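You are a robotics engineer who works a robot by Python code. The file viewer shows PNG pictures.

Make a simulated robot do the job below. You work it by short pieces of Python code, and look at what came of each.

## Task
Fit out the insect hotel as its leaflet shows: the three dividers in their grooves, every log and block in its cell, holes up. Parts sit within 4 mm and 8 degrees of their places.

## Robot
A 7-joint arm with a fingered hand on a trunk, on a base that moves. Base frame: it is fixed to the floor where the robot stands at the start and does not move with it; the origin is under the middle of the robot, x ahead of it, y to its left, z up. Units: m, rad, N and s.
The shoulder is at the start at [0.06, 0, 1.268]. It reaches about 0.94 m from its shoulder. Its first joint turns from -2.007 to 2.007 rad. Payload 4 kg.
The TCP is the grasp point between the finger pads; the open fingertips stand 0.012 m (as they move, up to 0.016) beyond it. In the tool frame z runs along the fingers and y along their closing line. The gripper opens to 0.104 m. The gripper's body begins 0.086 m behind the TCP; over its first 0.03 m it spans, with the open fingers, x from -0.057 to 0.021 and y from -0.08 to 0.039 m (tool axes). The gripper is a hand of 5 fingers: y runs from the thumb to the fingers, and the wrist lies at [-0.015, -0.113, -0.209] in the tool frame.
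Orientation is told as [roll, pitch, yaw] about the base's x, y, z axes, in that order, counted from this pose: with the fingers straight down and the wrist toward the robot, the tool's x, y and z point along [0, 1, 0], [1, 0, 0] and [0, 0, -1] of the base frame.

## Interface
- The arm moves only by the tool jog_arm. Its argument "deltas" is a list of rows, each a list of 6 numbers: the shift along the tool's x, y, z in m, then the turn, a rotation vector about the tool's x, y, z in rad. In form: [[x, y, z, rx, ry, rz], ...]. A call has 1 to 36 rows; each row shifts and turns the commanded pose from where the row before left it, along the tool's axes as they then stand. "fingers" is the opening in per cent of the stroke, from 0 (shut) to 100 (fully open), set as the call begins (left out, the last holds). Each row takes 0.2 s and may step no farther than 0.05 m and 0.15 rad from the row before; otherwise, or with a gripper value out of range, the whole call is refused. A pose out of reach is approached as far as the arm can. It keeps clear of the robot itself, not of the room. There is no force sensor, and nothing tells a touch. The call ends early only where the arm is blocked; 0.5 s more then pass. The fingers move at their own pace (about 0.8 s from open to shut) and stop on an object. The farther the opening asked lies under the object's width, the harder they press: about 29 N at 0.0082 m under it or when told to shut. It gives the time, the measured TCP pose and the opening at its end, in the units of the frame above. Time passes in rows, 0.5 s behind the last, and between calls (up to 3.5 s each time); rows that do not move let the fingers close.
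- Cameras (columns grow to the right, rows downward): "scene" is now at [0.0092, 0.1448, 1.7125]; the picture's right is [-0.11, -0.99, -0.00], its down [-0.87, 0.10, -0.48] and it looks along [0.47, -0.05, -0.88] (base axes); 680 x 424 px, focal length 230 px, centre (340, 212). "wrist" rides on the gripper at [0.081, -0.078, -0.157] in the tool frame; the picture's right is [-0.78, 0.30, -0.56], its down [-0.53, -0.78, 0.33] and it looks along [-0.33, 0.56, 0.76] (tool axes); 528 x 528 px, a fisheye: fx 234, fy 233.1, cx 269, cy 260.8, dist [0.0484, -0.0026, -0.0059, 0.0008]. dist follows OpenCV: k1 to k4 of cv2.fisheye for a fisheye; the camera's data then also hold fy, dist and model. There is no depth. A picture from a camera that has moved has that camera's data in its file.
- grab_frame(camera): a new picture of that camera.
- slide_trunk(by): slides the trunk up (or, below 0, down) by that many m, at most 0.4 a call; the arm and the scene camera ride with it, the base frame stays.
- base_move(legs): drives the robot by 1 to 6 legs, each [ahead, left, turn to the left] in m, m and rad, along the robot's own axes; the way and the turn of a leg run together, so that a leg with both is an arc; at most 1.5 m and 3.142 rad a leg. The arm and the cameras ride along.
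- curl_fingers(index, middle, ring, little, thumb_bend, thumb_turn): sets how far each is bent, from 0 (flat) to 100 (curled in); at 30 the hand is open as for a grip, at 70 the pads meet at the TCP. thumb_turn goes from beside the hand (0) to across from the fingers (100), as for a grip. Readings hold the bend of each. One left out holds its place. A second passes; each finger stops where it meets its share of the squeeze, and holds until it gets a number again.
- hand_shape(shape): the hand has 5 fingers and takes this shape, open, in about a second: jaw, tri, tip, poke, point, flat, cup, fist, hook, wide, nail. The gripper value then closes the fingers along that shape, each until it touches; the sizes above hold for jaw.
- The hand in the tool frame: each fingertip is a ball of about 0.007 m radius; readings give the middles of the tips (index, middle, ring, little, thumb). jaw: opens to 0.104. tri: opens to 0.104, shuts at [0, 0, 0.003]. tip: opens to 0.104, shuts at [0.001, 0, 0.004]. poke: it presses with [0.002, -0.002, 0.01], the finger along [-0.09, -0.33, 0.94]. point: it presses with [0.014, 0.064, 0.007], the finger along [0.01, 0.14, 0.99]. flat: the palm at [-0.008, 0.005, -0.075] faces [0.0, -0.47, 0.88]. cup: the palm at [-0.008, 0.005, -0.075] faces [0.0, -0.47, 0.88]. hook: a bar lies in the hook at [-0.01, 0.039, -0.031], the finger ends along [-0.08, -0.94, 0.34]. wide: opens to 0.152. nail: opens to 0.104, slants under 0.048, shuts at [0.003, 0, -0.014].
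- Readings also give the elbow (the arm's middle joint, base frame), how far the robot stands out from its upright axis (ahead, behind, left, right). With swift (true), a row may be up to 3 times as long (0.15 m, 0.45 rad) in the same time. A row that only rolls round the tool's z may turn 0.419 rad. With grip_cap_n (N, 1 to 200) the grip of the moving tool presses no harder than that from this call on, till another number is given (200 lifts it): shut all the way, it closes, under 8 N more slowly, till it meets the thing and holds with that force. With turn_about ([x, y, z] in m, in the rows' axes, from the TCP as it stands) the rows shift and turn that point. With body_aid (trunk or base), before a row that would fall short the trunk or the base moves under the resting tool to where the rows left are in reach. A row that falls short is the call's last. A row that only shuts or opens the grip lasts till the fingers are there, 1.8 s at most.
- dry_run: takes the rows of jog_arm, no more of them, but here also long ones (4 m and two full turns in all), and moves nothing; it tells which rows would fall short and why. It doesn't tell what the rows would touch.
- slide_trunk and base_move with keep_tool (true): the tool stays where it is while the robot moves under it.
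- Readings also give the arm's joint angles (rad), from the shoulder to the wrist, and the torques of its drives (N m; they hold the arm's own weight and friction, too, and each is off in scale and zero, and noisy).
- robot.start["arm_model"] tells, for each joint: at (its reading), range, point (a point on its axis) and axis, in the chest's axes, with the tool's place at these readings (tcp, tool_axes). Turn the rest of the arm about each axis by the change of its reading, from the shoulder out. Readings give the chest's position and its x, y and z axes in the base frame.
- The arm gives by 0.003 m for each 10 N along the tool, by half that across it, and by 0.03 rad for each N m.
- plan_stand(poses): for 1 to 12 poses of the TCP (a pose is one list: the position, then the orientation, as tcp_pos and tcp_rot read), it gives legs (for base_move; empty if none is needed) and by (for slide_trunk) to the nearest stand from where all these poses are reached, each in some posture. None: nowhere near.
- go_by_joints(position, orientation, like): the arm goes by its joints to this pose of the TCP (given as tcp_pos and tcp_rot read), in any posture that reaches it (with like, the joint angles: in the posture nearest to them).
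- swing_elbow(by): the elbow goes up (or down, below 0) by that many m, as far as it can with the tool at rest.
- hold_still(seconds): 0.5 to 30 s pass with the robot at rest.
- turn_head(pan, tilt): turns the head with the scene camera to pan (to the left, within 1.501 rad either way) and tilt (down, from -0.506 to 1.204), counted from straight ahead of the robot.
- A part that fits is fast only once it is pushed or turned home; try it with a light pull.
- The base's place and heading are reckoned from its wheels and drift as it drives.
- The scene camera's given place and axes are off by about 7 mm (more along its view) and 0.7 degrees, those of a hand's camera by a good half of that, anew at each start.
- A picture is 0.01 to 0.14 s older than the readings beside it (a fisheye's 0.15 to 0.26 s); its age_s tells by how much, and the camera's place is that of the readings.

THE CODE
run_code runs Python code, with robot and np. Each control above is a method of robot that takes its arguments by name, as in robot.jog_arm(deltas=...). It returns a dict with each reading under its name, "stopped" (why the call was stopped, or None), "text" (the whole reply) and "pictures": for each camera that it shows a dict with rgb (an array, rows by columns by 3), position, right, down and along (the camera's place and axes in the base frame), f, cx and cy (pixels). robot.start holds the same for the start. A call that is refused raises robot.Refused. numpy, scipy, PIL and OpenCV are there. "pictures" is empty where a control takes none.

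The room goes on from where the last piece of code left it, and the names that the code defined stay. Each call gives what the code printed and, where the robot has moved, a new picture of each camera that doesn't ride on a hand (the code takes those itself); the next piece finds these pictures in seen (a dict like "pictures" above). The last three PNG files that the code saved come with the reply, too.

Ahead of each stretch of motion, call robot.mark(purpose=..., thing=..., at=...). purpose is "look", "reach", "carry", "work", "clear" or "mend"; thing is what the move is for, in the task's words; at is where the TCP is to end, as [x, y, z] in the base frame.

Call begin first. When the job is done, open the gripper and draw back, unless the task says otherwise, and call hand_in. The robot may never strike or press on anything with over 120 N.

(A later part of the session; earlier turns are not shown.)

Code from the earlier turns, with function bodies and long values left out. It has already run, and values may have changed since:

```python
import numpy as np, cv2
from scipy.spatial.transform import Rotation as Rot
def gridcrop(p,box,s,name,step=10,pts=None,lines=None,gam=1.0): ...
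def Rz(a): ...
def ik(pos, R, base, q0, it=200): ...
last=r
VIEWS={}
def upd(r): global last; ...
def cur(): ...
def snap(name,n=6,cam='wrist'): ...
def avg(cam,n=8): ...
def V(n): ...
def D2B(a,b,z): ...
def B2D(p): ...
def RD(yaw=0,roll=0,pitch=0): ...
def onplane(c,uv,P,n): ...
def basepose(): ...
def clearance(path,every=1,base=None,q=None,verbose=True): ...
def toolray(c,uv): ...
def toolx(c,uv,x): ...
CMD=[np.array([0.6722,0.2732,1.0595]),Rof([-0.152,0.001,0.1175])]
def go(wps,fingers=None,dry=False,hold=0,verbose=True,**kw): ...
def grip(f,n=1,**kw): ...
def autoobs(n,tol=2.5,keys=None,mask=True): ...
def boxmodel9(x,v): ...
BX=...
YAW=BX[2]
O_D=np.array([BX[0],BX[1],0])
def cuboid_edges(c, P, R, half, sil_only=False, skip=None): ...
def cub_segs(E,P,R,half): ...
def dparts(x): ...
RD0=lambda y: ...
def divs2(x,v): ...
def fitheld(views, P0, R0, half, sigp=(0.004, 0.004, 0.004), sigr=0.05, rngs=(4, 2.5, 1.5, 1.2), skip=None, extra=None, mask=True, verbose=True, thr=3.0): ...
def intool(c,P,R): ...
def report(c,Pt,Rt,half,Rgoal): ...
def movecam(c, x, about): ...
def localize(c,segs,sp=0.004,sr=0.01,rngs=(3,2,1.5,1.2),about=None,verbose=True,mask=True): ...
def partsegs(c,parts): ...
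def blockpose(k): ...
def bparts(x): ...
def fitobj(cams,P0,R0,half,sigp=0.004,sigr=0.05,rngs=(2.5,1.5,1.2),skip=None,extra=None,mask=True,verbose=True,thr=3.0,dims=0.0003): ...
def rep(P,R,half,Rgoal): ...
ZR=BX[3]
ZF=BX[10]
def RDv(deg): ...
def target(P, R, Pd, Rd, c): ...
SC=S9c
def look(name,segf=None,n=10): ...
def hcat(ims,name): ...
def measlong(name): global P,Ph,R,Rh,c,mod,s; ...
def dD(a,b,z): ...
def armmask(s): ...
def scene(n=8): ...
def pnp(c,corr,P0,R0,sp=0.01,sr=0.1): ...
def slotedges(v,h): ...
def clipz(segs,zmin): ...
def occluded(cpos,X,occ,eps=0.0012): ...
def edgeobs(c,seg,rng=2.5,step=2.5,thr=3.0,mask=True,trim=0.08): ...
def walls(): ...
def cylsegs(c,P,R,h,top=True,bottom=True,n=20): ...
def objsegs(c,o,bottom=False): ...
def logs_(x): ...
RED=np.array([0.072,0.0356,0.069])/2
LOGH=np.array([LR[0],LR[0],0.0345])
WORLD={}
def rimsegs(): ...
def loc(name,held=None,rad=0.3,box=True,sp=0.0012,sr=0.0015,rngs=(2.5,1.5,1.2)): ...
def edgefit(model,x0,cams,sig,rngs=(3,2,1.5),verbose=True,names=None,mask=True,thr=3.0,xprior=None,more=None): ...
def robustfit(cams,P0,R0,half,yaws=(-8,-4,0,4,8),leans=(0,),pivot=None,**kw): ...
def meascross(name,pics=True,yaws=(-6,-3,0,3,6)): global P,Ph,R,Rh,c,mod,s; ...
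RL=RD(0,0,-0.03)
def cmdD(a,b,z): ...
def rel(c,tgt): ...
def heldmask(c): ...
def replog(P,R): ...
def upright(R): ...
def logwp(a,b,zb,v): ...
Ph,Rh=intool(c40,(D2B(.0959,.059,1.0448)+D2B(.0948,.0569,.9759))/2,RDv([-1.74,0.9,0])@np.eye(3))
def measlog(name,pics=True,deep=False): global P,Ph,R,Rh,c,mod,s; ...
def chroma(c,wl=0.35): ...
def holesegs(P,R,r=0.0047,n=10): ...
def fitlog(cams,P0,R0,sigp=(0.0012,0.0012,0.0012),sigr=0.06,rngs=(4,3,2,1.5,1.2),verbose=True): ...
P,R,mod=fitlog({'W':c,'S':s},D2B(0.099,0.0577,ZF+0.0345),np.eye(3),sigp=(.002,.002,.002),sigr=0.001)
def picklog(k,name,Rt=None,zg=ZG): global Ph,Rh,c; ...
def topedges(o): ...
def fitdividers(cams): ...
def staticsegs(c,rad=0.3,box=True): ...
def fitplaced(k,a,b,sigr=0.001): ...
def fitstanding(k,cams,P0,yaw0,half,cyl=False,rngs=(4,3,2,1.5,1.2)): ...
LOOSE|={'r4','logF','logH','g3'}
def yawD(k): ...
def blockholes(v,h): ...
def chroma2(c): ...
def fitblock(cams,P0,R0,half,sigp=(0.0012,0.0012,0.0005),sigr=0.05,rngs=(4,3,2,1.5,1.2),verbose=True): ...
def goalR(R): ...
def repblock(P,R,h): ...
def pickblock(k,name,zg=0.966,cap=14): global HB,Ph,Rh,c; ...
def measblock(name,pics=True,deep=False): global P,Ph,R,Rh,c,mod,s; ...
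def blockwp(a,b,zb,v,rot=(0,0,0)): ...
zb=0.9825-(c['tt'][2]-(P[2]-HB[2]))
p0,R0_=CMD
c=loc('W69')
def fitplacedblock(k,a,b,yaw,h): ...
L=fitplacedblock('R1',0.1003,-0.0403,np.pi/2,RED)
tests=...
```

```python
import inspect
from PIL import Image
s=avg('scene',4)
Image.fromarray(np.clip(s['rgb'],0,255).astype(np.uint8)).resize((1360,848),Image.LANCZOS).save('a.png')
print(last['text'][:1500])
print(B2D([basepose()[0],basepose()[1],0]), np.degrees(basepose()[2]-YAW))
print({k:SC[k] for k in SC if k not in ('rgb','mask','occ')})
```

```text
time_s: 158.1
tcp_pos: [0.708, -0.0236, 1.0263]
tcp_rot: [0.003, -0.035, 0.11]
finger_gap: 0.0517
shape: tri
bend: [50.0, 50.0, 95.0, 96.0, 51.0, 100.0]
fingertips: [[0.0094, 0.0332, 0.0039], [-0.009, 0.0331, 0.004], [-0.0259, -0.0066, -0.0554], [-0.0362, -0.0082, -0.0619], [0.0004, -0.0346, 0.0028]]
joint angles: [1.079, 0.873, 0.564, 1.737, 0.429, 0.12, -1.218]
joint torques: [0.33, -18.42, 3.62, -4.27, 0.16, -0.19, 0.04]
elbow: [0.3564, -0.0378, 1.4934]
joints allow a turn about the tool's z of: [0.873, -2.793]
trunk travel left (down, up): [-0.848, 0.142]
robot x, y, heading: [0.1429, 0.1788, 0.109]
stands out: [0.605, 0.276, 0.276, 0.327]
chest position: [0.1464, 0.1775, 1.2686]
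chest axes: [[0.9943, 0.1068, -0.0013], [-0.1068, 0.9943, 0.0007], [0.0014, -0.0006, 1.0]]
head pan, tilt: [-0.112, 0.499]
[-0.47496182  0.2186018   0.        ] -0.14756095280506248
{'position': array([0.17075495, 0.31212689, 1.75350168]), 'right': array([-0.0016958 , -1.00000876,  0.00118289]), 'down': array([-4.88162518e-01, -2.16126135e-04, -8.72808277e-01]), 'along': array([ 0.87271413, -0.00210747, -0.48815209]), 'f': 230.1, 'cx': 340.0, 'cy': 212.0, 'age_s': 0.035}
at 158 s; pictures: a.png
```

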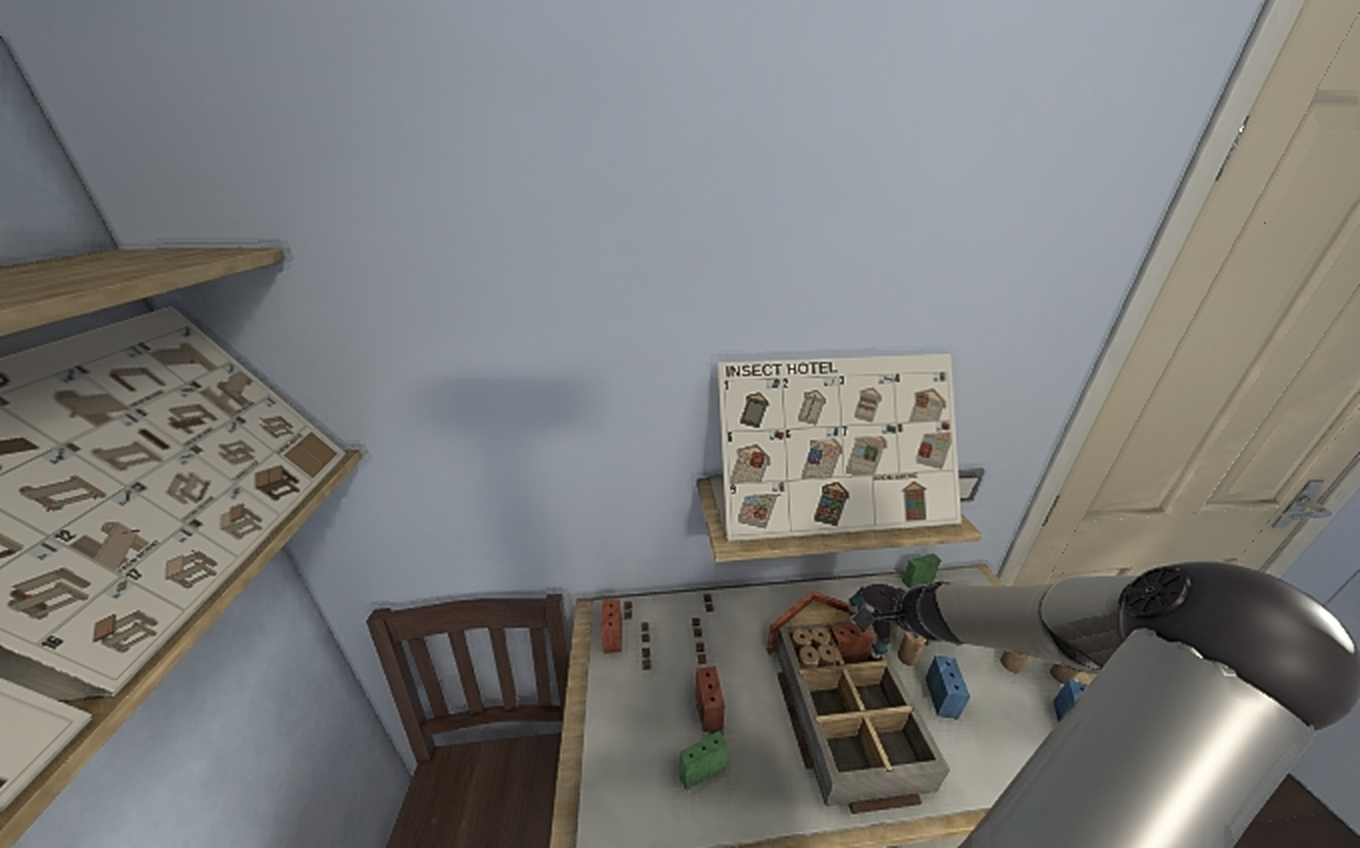

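```python
b0=basepose(); cur0=cur(); CMD0=list(CMD); sc_raw0=avg('scene',2)
robot.mark(purpose='reach',thing='red block',at=[float(v) for v in D2B(0.156,-0.369,0.966)])
r=upd(robot.base_move(legs=[[0.001,-0.21,0]])); print(r['text'][:900])
b1_=basepose(); print(B2D([b1_[0],b1_[1],0]), np.degrees(b1_[2]-YAW), b1_[3], B2D(cur()[0]))
snap('W70',8); Image.fromarray(VIEWS['W70']['rgb']).resize((1056,1056),Image.LANCZOS).save('a.png')
```

```text
time_s: 160.2
tcp_pos: [0.731, -0.2379, 1.0266]
tcp_rot: [0.001, -0.034, 0.112]
finger_gap: 0.0517
shape: tri
bend: [50.0, 50.0, 95.0, 96.0, 51.0, 100.0]
fingertips: [[0.0094, 0.0332, 0.0039], [-0.009, 0.0331, 0.004], [-0.0259, -0.0066, -0.0554], [-0.0362, -0.0082, -0.0619], [0.0004, -0.0346, 0.0028]]
joint angles: [1.079, 0.873, 0.564, 1.738, 0.429, 0.122, -1.218]
joint torques: [0.18, -17.83, 3.83, -4.19, 0.17, -0.27, -0.03]
elbow: [0.3783, -0.2498, 1.4931]
trunk travel left (down, up): [-0.848, 0.142]
robot x, y, heading: [0.1657, -0.0391, 0.114]
stands out: [0.605, 0.276, 0.276, 0.327]
chest position: [0.1695, -0.0405, 1.2679]
chest axes: [[0.994, 0.1098, -0.0012], [-0.1098, 0.994, 0.0009], [0.0013, -0.0008, 1.0]]
head pan, tilt: [-0.112, 0.499]
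[-0.47584046 -0.0006169   0.        ] 0.02517135230876617 1.2679 [ 0.06070456 -0.25823764  1.0266    ]
at 160 s; pictures: scene, a.png
```

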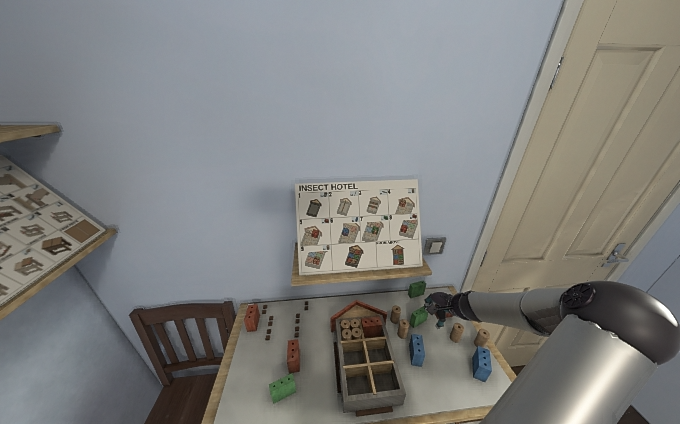

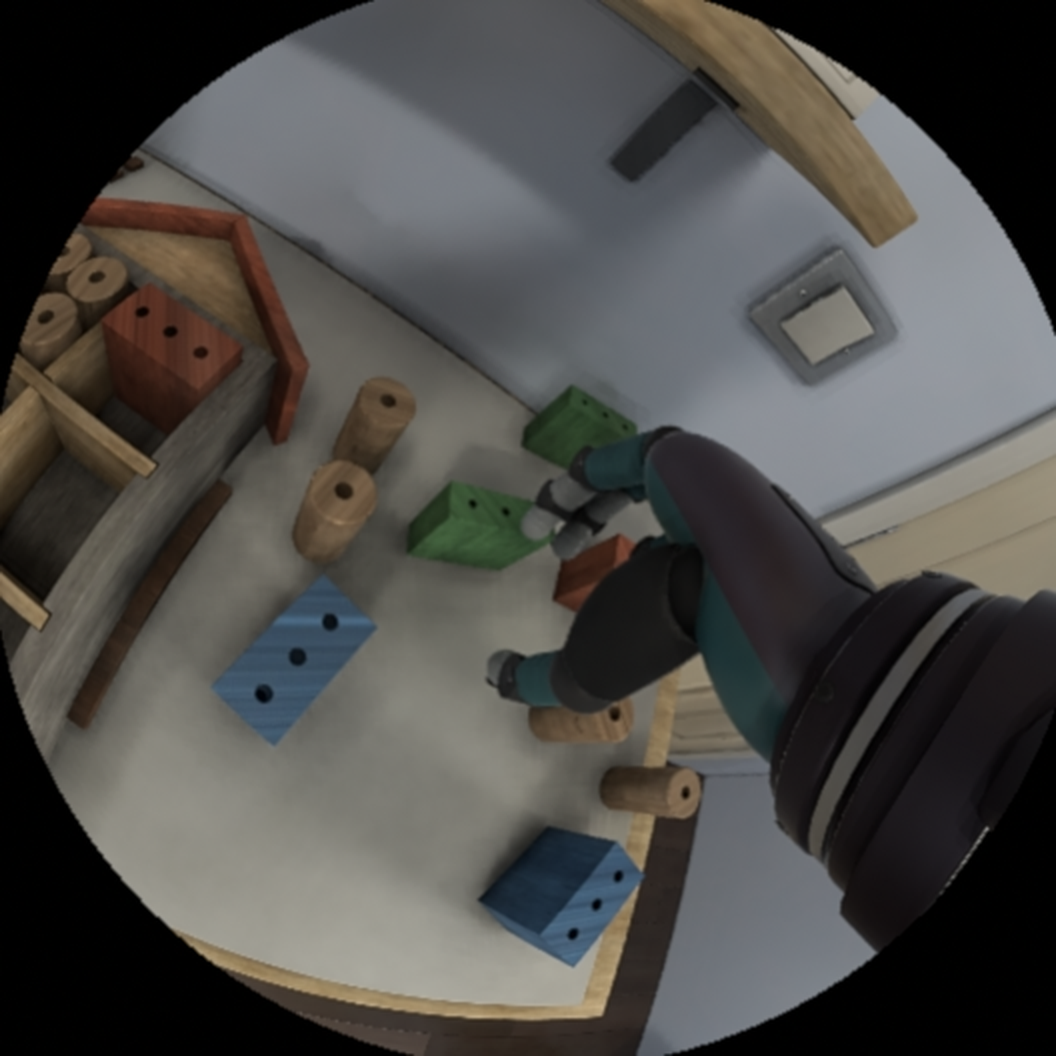

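```python
c=V('W70'); c['occ']=walls()+list(WORLD.values()); 
LO=set(LOOSE)
def allsegs(c,skip=('logF','logH')):
    S=rimsegs()
    for k,o in WORLD.items():
        if k in('long','cF','cN'): S+=topedges(o)
        elif k not in skip: S+=objsegs(c,o)
    return S
about=D2B(0,0,ZR)
q=localize(c,allsegs(c,skip=('logF','logH','r1','r3','g1')),sp=0.006,sr=0.008,rngs=(7,5,3,2,1.5,1.2),about=about)
print('tool true',(B2D(q['tt'])*1e3).round(1),'nominal',(B2D(c['tt'])*1e3).round(1),np.degrees(Rot.from_matrix(q['RR']@c['RR'].T).as_rotvec()@Rz(YAW)))
q['occ']=c['occ']
gridcrop(q,(0,80,380,520),2.5,'a.png',gam=.7,lines=allsegs(q,skip=('r1','r3','g1')))
```

```text
x=-0.8(0.0) y=-3.7(0.0) z=-1.2(0.1) rx=-0.9(0.3) ry=-4.3(0.5) rz=-0.5(0.2) {'c': (806, 0.24)}
tool true [  63.2 -254.4 1027.3] nominal [  61.7 -258.  1026.7] [0.07565526 0.240137   0.02587405]
at 160 s; pictures: a.png
```

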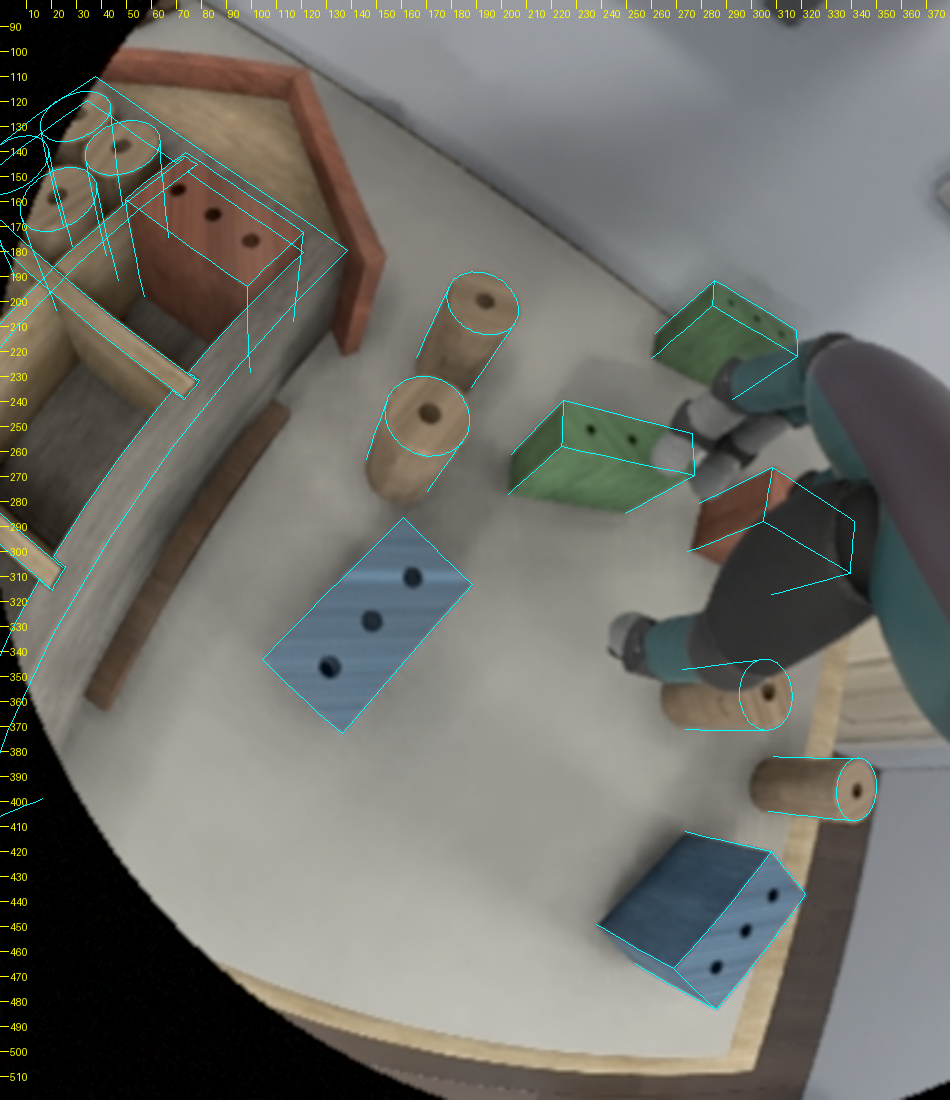

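```python
q['mask']=heldmask(q)
for k in ['logF','logH','logC','logD']:
    fitstanding(k,{'W':q},WORLD[k][0],0,LOGH,cyl=True,rngs=(3,2,1.5,1.2))
for k in ['b1','b2','g2','g3']:
    o=WORLD[k]; fitstanding(k,{'W':q},o[0],np.arctan2(o[1][1,0],o[1][0,0]),o[2],rngs=(2,1.5,1.2))
sh=-dD(1.4,3.6,0)
BX[0:2]+=sh[:2]; O_D=O_D+sh
for k in list(WORLD): WORLD[k]=(WORLD[k][0]+sh,)+tuple(WORLD[k][1:])
# commanded pose rides with the base
db=b1_[2]-b0[2]
CMD[0]=cur()[0]+(CMD0[0]-cur0[0]); CMD[1]=Rz(db)@CMD0[1]
print(B2D(CMD[0]),np.degrees(Rot.from_matrix(CMD[1]@RL.T).as_rotvec()))
s=avg('scene',10); s['mask']=armmask(s); s['occ']=walls()+list(WORLD.values())
raw=dict(s)
# carry over earlier correction, then refine
R0=np.array([sc_raw0[k] for k in('right','down','along')]).T; R1=np.array([SC[k] for k in('right','down','along')]).T
dRs=R1@np.linalg.inv(R0); dps=SC['position']-sc_raw0['position']; print(dps*1e3,Rot.from_matrix(dRs).as_rotvec()*1e3)
s['position']=s['position']+dps
for k in('right','down','along'): s[k]=dRs@s[k]
s2=localize(s,allsegs(s,skip=()),sp=0.003,sr=0.003,rngs=(2,1.5,1.2),about=s['position'])
SC=dict(s2); s2['occ']=s['occ']
gridcrop(s2,(230,270,510,424),4,'a.png',gam=.7,lines=allsegs(s2,skip=()))
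```

```text
logF [  51.6 -361.6] yaw -3.6
logH [  19.5 -440.4] yaw -6.9
logC [ 151.4 -155.8] yaw -5.5
logD [  86.8 -164.6] yaw -5.7
b1 [   5.5 -185. ] yaw -15.5
b2 [ -62.1 -383.9] yaw -30.8
g2 [ 133.1 -248.4] yaw 112.7
g3 [ 270.1 -295.3] yaw 101.7
[ 0.06404666 -0.25230522  1.02606021] [-3.99683006e-18 -1.10025597e-16  1.72732305e-01]
[ 2.2549482  -8.97311264 -8.9983167 ] [-1.74341229  8.75551156  2.89731048]
x=2.7(0.7) y=-2.1(0.6) z=0.9(0.5) rx=4.3(0.6) ry=2.5(0.9) rz=-0.8(0.3) {'c': (1217, 0.16)}
at 160 s; pictures: a.png
```

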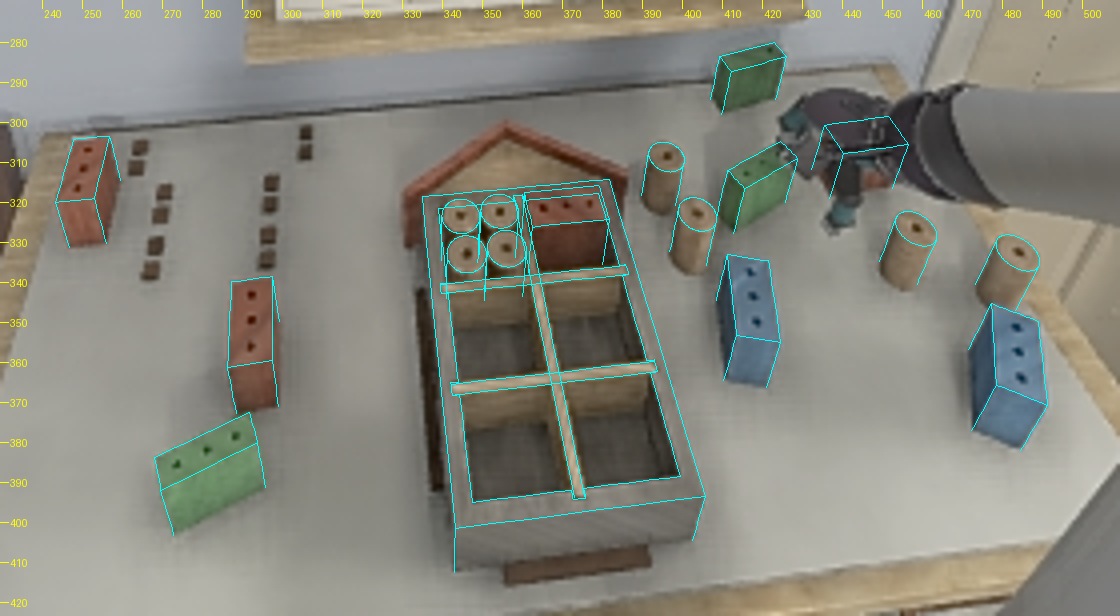

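```python
o=WORLD['r4']; Rg=RD(np.radians(3.4),0,-0.03)
pg=np.r_[o[0][:2],0.992]
wp=[(np.r_[o[0][:2],1.012]+dD(-10,12,0),Rg),(pg,Rg,0.015)]
clearance(go(wp,dry=True))
robot.mark(purpose='reach',thing='red block',at=[float(v) for v in np.r_[o[0][:2],0.966]])
go(wp,fingers=50)
snap('W71',8); c=loc('W71',rad=0.35,sp=0.002,sr=0.003,rngs=(3,2,1.5,1.2))
print((B2D(c['tt'])*1e3).round(1))
gridcrop(c,(130,180,380,430),4,'a.png',gam=.7,lines=allsegs(c,skip=('r1','r3','g1')))
```

```text
7 every row is in reach
{'shelf': (0.043, 3, 4)} ik err 0.0 q end [ 0.91  1.19  0.38  1.06  0.34  0.49 -1.17] elbow D [-0.21 -0.25  1.4 ]
t 162.4 D [ 154.7 -369.6  992.4] err mm [-1.5 -0.7  0.4] deg [ 0.12 -0.11 -0.11] gap 0.0517 
 q [0.916, 1.19, 0.391, 1.059, 0.335, 0.496, -1.168] tau [0.36, -23.65, 2.9, -5.77, 0.47, -0.39, -0.01] elbow [-0.22 -0.25  1.4 ]
x=0.1(0.1) y=0.8(0.1) z=-1.0(0.2) rx=0.5(1.0) ry=1.3(1.3) rz=-2.8(0.3) {'c': (265, 0.24)}
[ 154.6 -370.1  993.5]
at 162 s; pictures: scene, a.png
```

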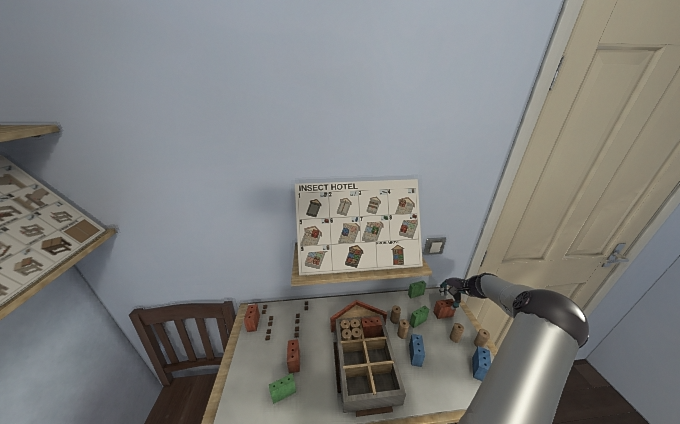

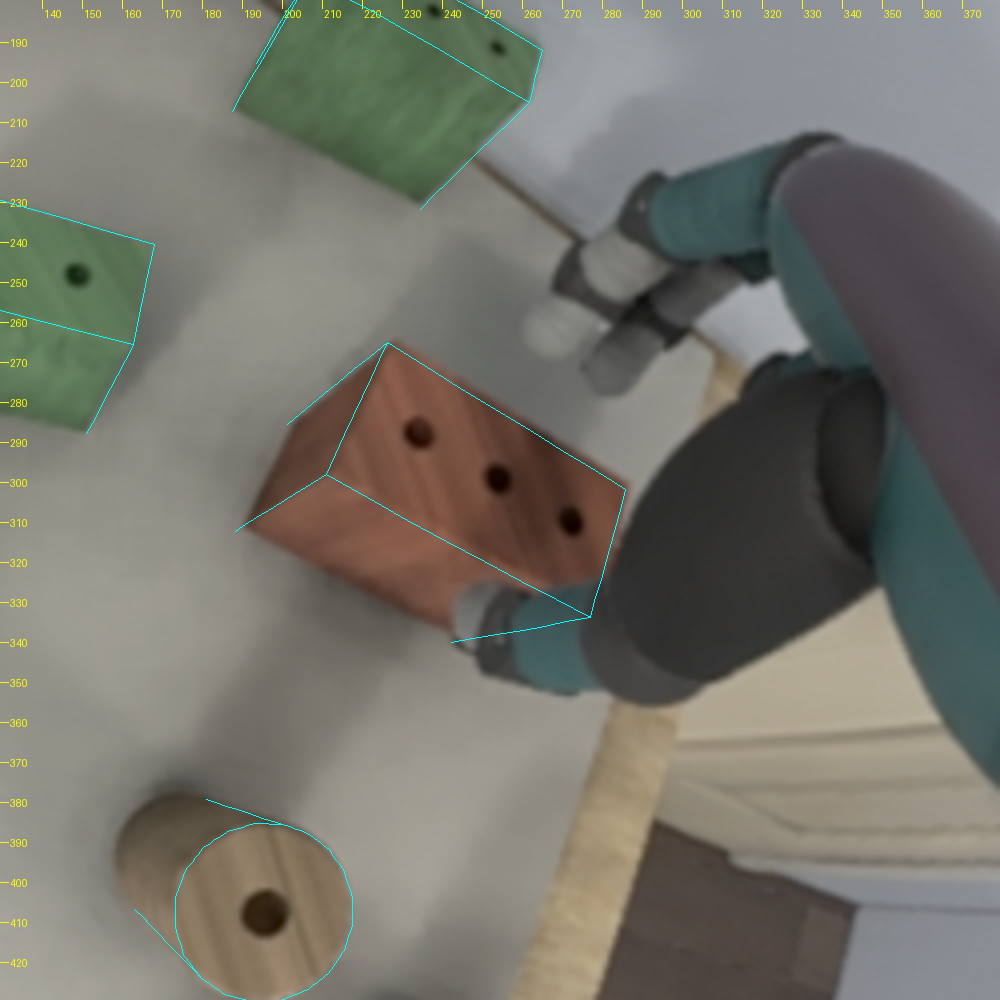

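```python
pickblock('r4','W72',zg=0.9665)
gridcrop(c,(180,225,330,375),5,'a.png',gam=.7,lines=objsegs(c,(c['tt']+c['RR']@Ph,c['RR']@Rh,HB)))
```

```text
block at [ 158.1 -370.1  933.1] was [ 156.1 -368.9  933. ]
t 165.3 gap 0.0303 bend [58.0, 58.0, 97.0, 98.0, 58.0, 100.0] tips [[0.0094, 0.022, 0.0037], [-0.0084, 0.0228, 0.0039], [0.0003, -0.0241, 0.003]] D [ 159.2 -370.8  966.6] None
x=1.8(0.1) y=-0.2(0.1) z=-1.5(0.2) rx=-0.1(1.0) ry=-0.0(1.2) rz=-4.5(0.3) {'c': (218, 0.22)}
a=-0.5(0.1) b=-0.4(0.1) z=0.2(0.2) ra=2.1(1.6) rb=1.9(1.7) rz=-8.8(1.9) {'W': (156, 0.13)}
block top [157.7, -370.5, 967.8] bottom [157.5, -370.4, 898.8] rot [0.13 0.11 2.95] | bottom a 137.9 177.2 b -407.2 -333.5 z 898.7 898.9
true tool [ 157.7 -369.5  967.8] in tool [-0.001  -0.0013  0.0345]
at 165 s; pictures: scene, a.png
```

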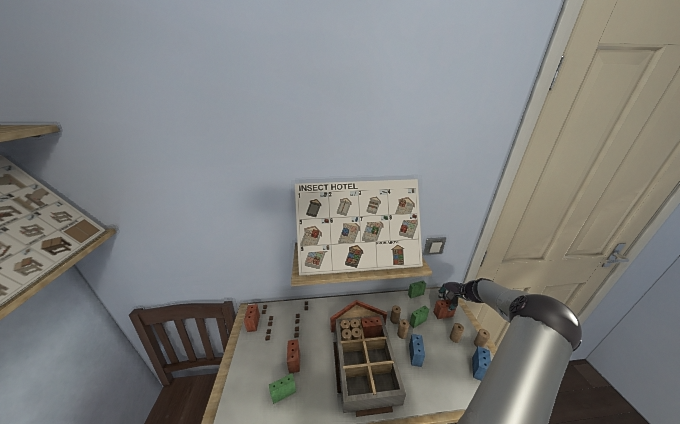

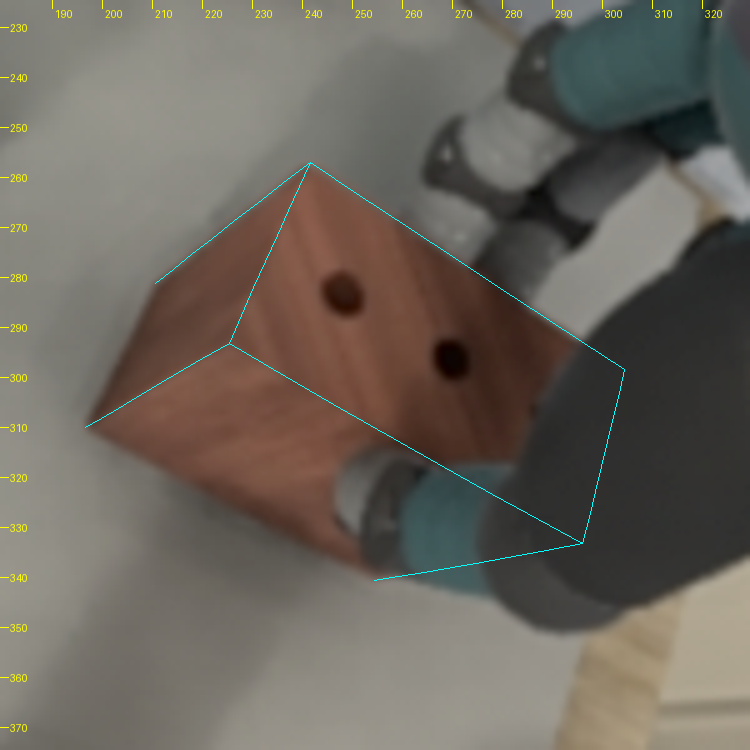

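```python
p0=CMD[0].copy()
h=blockwp(0.0610,-0.0433,0.9865,0.02,rot=(-4,0,0))
wp=[(p0+[0,0,0.02],CMD[1],0.02),(p0+dD(-12,5,75),CMD[1]),(D2B(0.115,-0.30,1.056),CMD[1]),(h[0]+dD(0,-50,3),h[1]),h]
clearance(go(wp,dry=True))
robot.mark(purpose='carry',thing='red block',at=[float(v) for v in D2B(0.0635,-0.0408,0.995)])
go(wp)
measblock('W73')
```

```text
11 every row is in reach
{'shelf': (0.042, 3, 4)} ik err 0.0 q end [ 0.97  0.98  0.39  1.27  0.32  0.46 -1.16] elbow D [-0.25 -0.24  1.46]
t 168.1 D [ 115.3 -372.7 1062.3] err mm [-2.3 -1.   2.7] deg [-0.12 -0.    0.12] gap 0.0305 
 q [0.974, 0.969, 0.384, 1.271, 0.335, 0.466, -1.175] tau [-0.06, -22.61, 3.05, -6.35, 0.44, -0.35, 0.04] elbow [-0.25 -0.23  1.47]
x=-0.3(0.1) y=0.5(0.1) z=-0.0(0.1) rx=1.6(0.9) ry=0.1(0.9) rz=-0.7(0.3) {'c': (337, 0.15)}
a=-0.4(0.2) b=-0.2(0.1) z=0.3(0.2) ra=7.4(1.7) rb=-5.4(1.8) rz=20.0(1.9) {'W': (157, 0.13), 'S': (56, 0.12)}
block top [115.1, -374.5, 1062.1] bottom [115.0, -378.9, 993.2] rot [-3.63  0.22  3.88] | bottom a 94.8 135.2 b -416.0 -341.9 z 990.8 995.6
in tool [-0.001  -0.0014  0.0342] [-0.007  0.026 -1.   ] tool D [ 115.6 -373.3 1061.7] cmd [ 117.6 -371.7 1059.6] gap 0.0305
at 168 s; pictures: scene, a.png
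```

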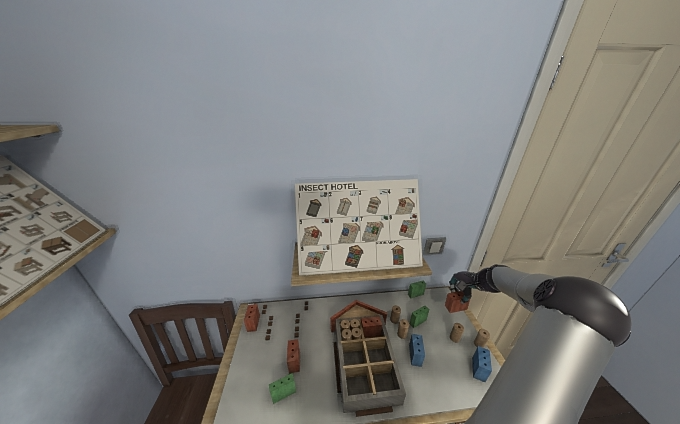

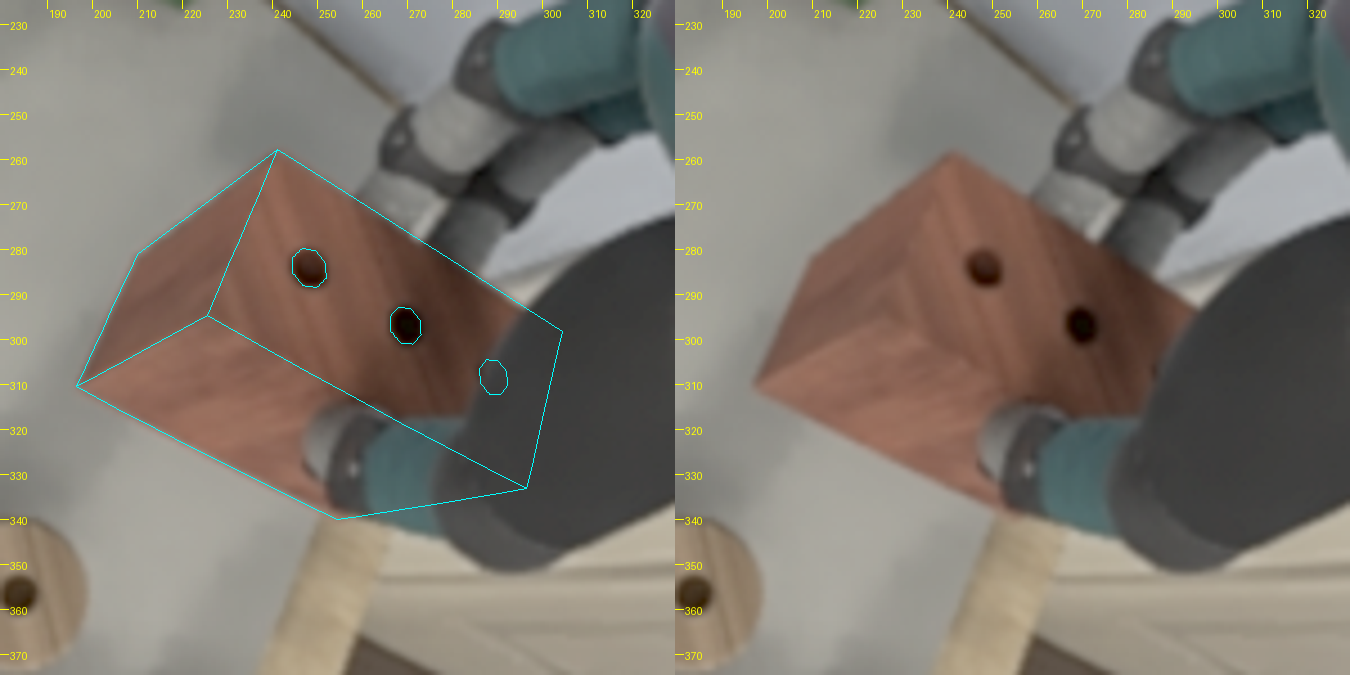

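```python
_pb=pickblock; _pl=picklog
def pickblock(k,name,zg=0.9665,cap=14):
    global P,R
    _pb(k,name,zg,cap); P,R=c['tt']+c['RR']@Ph,c['RR']@Rh
def picklog(k,name,Rt=None,zg=0.9665):
    global P,R
    _pl(k,name,Rt,zg); P,R=c['tt']+c['RR']@Ph,c['RR']@Rh
def show(wp):
    for w in wp: print((B2D(w[0])*1e3).round(1),np.degrees(Rot.from_matrix(w[1]@RL.T).as_rotvec()@Rz(YAW)).round(1))
h=blockwp(0.0610,-0.0433,0.9865,0.02,rot=(-4,0,0))
wp=[(h[0]+dD(5,-50,3),h[1]),h]
show(wp)
assert np.linalg.norm(B2D(h[0])-[0.061,-0.04,1.055])<0.012
clearance(go(wp,dry=True))
robot.mark(purpose='carry',thing='red block',at=[float(v) for v in D2B(0.0635,-0.0408,0.995)])
go(wp)
measblock('W74')
```

```text
[  68.6  -85.7 1055.9] [-4.3  0.1 -0.8]
[  63.6  -35.7 1052.9] [-4.3  0.1 -0.8]
11 every row is in reach
{'shelf': (0.012, 3, 11), 'leaf': (0.038, 3, 14)} ik err 0.0 q end [ 0.39  0.6   0.34  2.06  0.72 -0.22 -0.94] elbow D [-0.23 -0.07  1.56]
t 171.7 D [  62.9  -38.9 1053.4] err mm [-0.7 -3.3  0.5] deg [ 0.08 -0.11  0.09] gap 0.0298 
 q [0.426, 0.593, 0.36, 2.063, 0.682, -0.222, -0.927] tau [0.64, -15.31, 1.56, -4.61, -0.16, -0.55, -0.01] elbow [-0.24 -0.08  1.56]
x=1.2(0.1) y=0.4(0.1) z=-0.9(0.1) rx=2.6(0.6) ry=-0.7(0.6) rz=1.4(0.2) {'c': (937, 0.18)}
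a=-0.1(0.2) b=0.6(0.1) z=0.3(0.2) ra=1.3(1.7) rb=-0.1(1.7) rz=-15.9(2.5) {'W': (159, 0.14), 'S': (53, 0.34)}
block top [61.8, -39.5, 1054.2] bottom [61.8, -44.0, 985.3] rot [-3.73 -0.07 -1.1 ] | bottom a 43.3 80.3 b -80.2 -7.7 z 983.0 987.7
in tool [-0.0003 -0.0016  0.0339] [-0.009  0.027 -1.   ] tool D [  62.4  -38.9 1053.5] cmd [  63.6  -35.7 1052.9] gap 0.0298
at 172 s; pictures: scene, a.png
```

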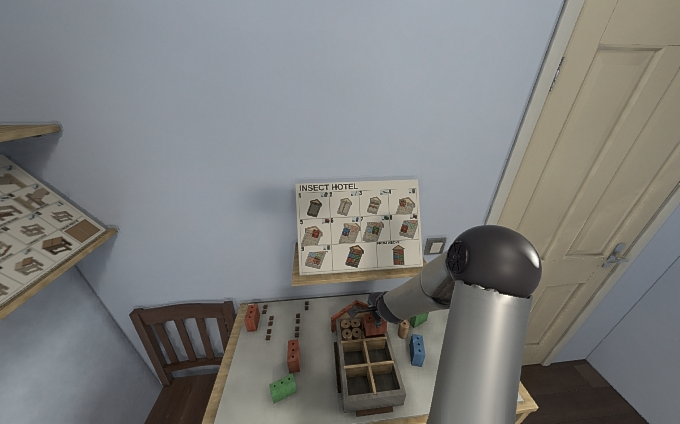

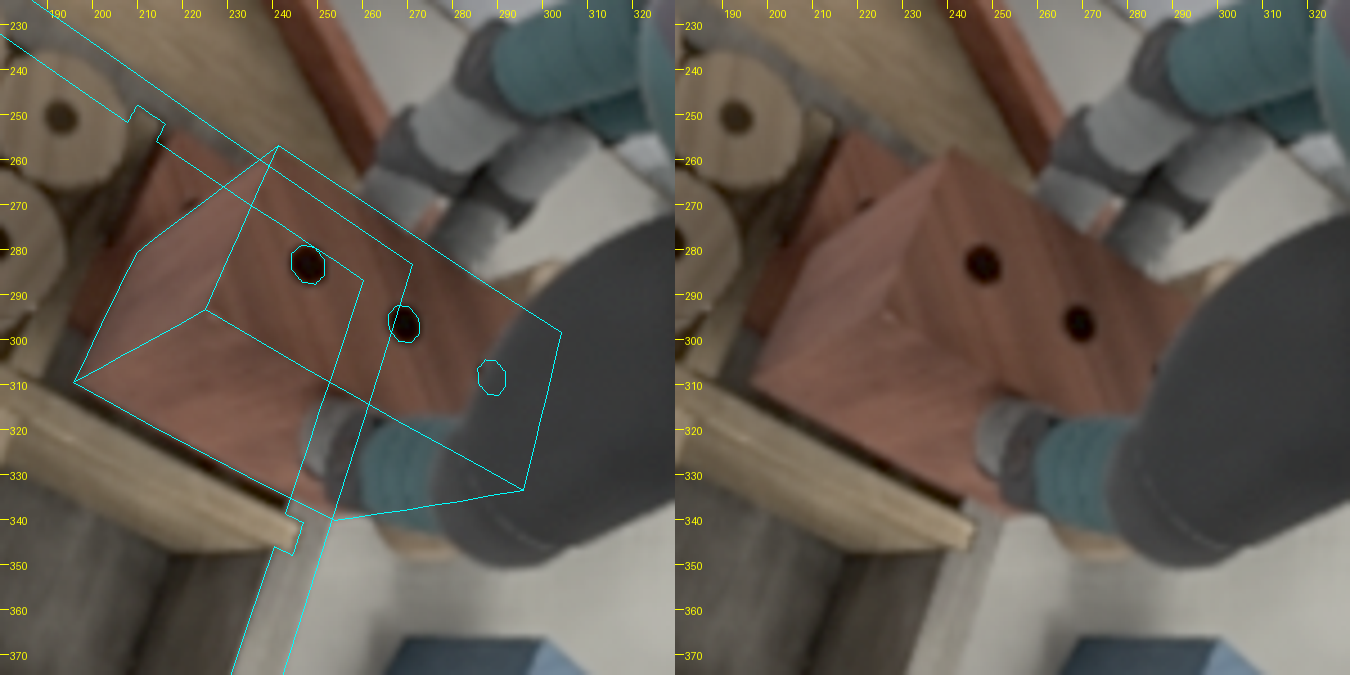

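```python
wp=[blockwp(0.0618,-0.0437,0.9765,0.008,rot=(-4,0,0)),blockwp(0.0648,-0.0435,0.9735,0.004,rot=(-4,0,0))]
show(wp); go(wp); measblock('W75')
```

```text
[  63.6  -35.1 1044. ] [-4.5  0.2  0.3]
[  66.6  -34.9 1041. ] [-4.5  0.2  0.3]
t 172.8 D [  65.   -39.3 1042.7] err mm [-1.6 -4.4  1.7] deg [-0.05 -0.05 -0.16] gap 0.03 
 q [0.435, 0.634, 0.372, 2.051, 0.651, -0.244, -0.927] tau [-0.31, -15.06, 1.56, -5.02, -0.06, -0.69, -0.07] elbow [-0.23 -0.08  1.55]
x=0.1(0.1) y=0.0(0.1) z=-1.1(0.1) rx=2.0(0.6) ry=0.1(0.6) rz=-0.3(0.2) {'c': (965, 0.19)}
a=-0.8(0.2) b=0.1(0.1) z=1.0(0.3) ra=5.9(2.3) rb=50.1(2.0) rz=-11.2(2.6) {'W': (158, 0.28), 'S': (52, 0.77)}
block top [63.1, -39.1, 1044.9] bottom [59.6, -43.7, 976.1] rot [-3.86  2.9  -0.64] | bottom a 41.5 77.7 b -79.9 -7.6 z 972.8 979.5
in tool [-0.0001 -0.0041  0.0328] [-0.015  0.078 -0.997] tool D [  64.5  -38.6 1043.3] cmd [  66.6  -34.9 1041. ] gap 0.03
at 173 s; pictures: scene, a.png
```

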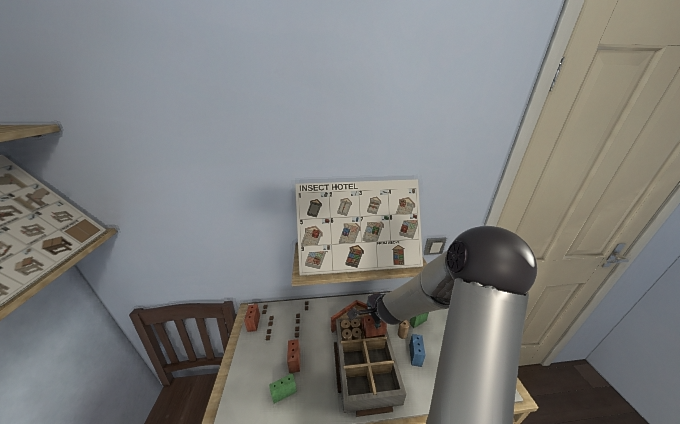

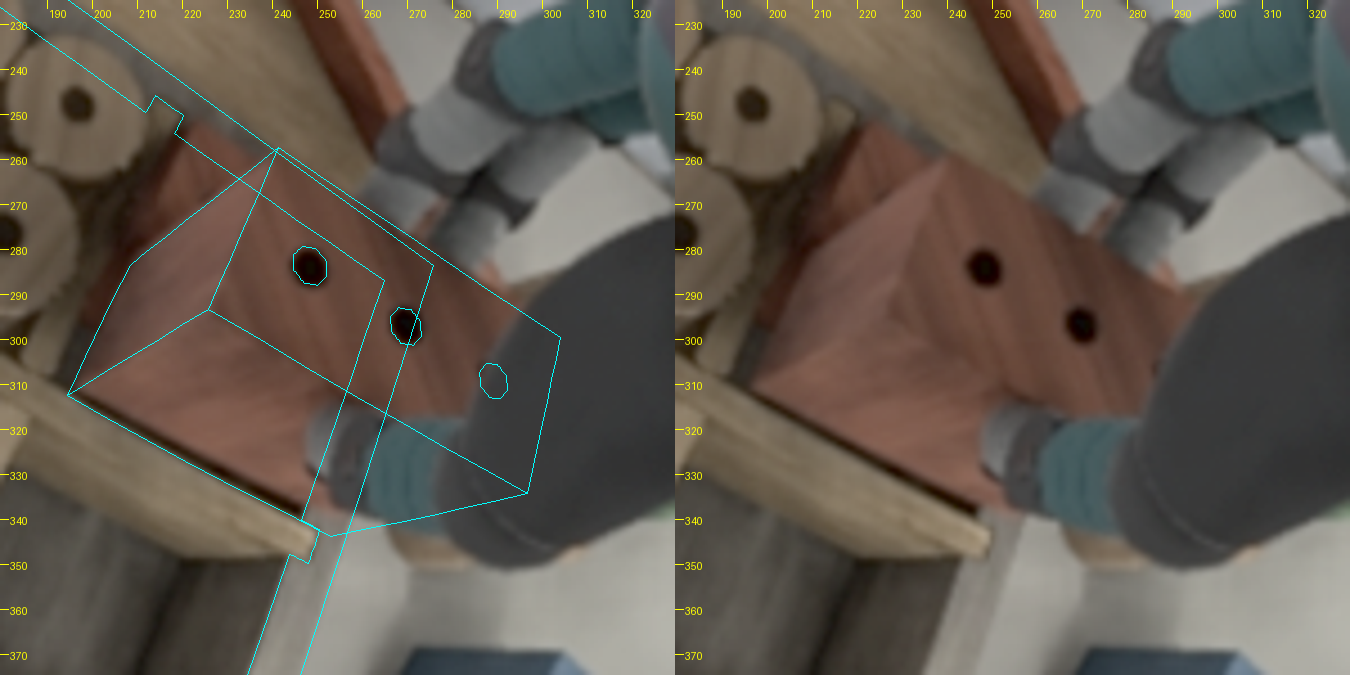

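```python
def refit(name,Ph,Rh,rngs=(1.3,1.2,1.2),sigr=0.015,s=None):
    c=loc(name,(Ph,Rh,HB)); c['mask']=heldmask(c)
    cams={'W':c}
    if s is not None: s['occ']=c['occ']; cams['S']=s
    P,R,mod=fitblock(cams,c['tt']+c['RR']@Ph,c['RR']@Rh,HB,sigp=(.001,.001,.0004),sigr=sigr,rngs=rngs); repblock(P,R,HB)
    return c,P,R,mod
c_=V('W73'); Ph=np.array([-0.001,-0.0014,0.0342])
Rh=c_['RR'].T@RDv([-3.63,0.22,3.88])@RD0(np.pi/2)
for n in ['W73','W74','W75']:
    c,P,R,mod=refit(n,Ph,Rh); Ph,Rh=intool(c,P,R); print(n,Ph.round(4),Rh[:,2].round(3),Rh[:,0].round(3))
c4=V('W74')
hcat([gridcrop(c4,(185,270,265,350),8,'t.png',gam=.6),gridcrop(c,(185,270,265,350),8,'t.png',gam=.6,lines=mod('W'))],'a.png')
```

```text
x=-0.3(0.1) y=0.5(0.1) z=-0.0(0.1) rx=1.6(0.9) ry=0.1(0.9) rz=-0.7(0.3) {'c': (337, 0.15)}
a=-0.1(0.2) b=0.0(0.1) z=0.1(0.2) ra=1.2(1.7) rb=-0.6(1.8) rz=-0.6(1.9) {'W': (158, 0.13)}
block top [115.0, -374.5, 1062.2] bottom [114.9, -378.9, 993.4] rot [-3.66  0.19  3.88] | bottom a 94.7 135.1 b -415.9 -341.8 z 991.0 995.8
W73 [-0.0009 -0.0015  0.0341] [-0.007  0.026 -1.   ] [ 1.    -0.01  -0.007]
x=1.2(0.1) y=0.4(0.1) z=-0.9(0.1) rx=2.6(0.6) ry=-0.7(0.6) rz=1.4(0.2) {'c': (937, 0.18)}
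a=-0.1(0.2) b=0.7(0.1) z=0.4(0.2) ra=1.4(1.7) rb=-1.0(1.7) rz=-15.2(2.5) {'W': (159, 0.15)}
block top [61.6, -39.4, 1054.4] bottom [61.8, -43.9, 985.6] rot [-3.76 -0.15 -1.05] | bottom a 43.3 80.2 b -80.1 -7.6 z 983.2 988.0
W74 [-0.0002 -0.0016  0.0336] [-0.008  0.026 -1.   ] [ 1.     0.005 -0.008]
x=0.1(0.1) y=0.0(0.1) z=-1.1(0.1) rx=2.0(0.6) ry=0.1(0.6) rz=-0.3(0.2) {'c': (965, 0.19)}
a=-0.1(0.2) b=-0.5(0.1) z=0.0(0.2) ra=2.9(1.8) rb=3.4(1.7) rz=15.6(2.1) {'W': (157, 0.12)}
block top [63.6, -39.6, 1044.2] bottom [63.6, -44.4, 975.4] rot [-4.05  0.1   0.84] | bottom a 45.2 81.9 b -80.6 -8.3 z 972.8 978.0
W75 [-0.0007 -0.0018  0.0336] [-0.011  0.028 -1.   ] [ 1.    -0.01  -0.011]
at 173 s; pictures: a.png
```

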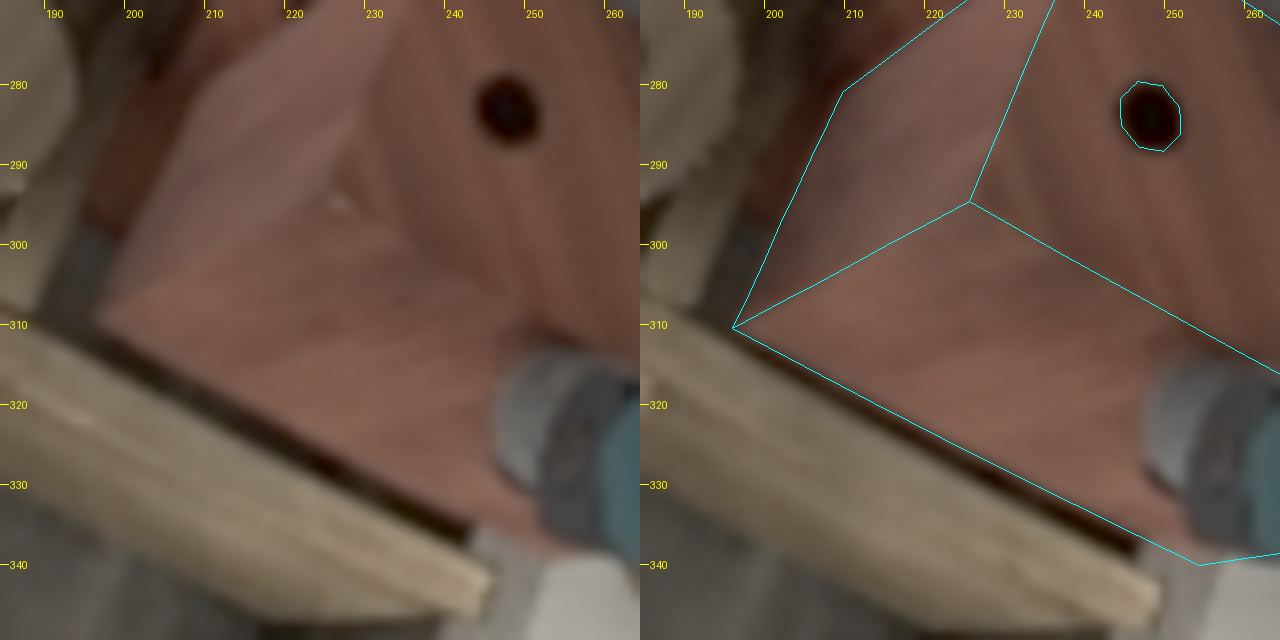

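```python
def measblock(name,pics=True,rngs=(1.5,1.3,1.2),sigr=0.02,useS=False):
    global c,s,P,R,mod,Ph,Rh
    snap(name,10); s=scene() if useS else None
    c,P,R,mod=refit(name,Ph,Rh,rngs,sigr,s); Ph,Rh=intool(c,P,R)
    print('in tool',Ph.round(4),Rh[:,2].round(3),'tool D',(B2D(c['tt'])*1e3).round(1),'cmd',(B2D(CMD[0])*1e3).round(1),'gap',last['finger_gap'])
    if pics: hcat([gridcrop(c,(180,225,330,375),4.5,'t.png',gam=.6,lines=mod('W')+rimsegs()),gridcrop(c,(180,225,330,375),4.5,'t.png',gam=.6)],'a.png')
p0=CMD[0].copy(); R0=CMD[1]
wp=[(p0+dD(0.2,0.5,-8.3),R0,0.005),(p0+dD(0.2,5.0,-8.6),R0,0.003)]
show(wp); go(wp); measblock('W76')
```

```text
[  66.8  -34.4 1032.7] [-4.5  0.2  0.3]
[  66.8  -29.9 1032.4] [-4.5  0.2  0.3]
t 174.2 D [  66.2  -33.  1032.8] err mm [-0.6 -3.1  0.4] deg [-0.05  0.01 -0.16] gap 0.0296 
 q [0.428, 0.661, 0.38, 2.049, 0.641, -0.274, -0.916] tau [-0.49, -15.97, 1.82, -4.35, -0.08, -0.84, 0.02] elbow [-0.22 -0.08  1.55]
x=0.5(0.0) y=1.8(0.0) z=-0.7(0.1) rx=2.7(0.5) ry=-0.5(0.6) rz=0.2(0.2) {'c': (944, 0.2)}
a=-0.4(0.2) b=0.6(0.1) z=0.6(0.2) ra=-23.8(2.5) rb=23.8(2.1) rz=-23.0(2.7) {'W': (148, 0.23)}
block top [64.3, -35.4, 1034.7] bottom [62.3, -41.9, 966.0] rot [-5.43  1.62 -0.47] | bottom a 44.3 80.4 b -77.9 -5.9 z 962.1 969.9
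in tool [-0.0009 -0.0031  0.0329] [ 0.012  0.054 -0.998] tool D [  65.6  -35.1 1033.2] cmd [  66.8  -29.9 1032.4] gap 0.0296
at 174 s; pictures: scene, a.png
```

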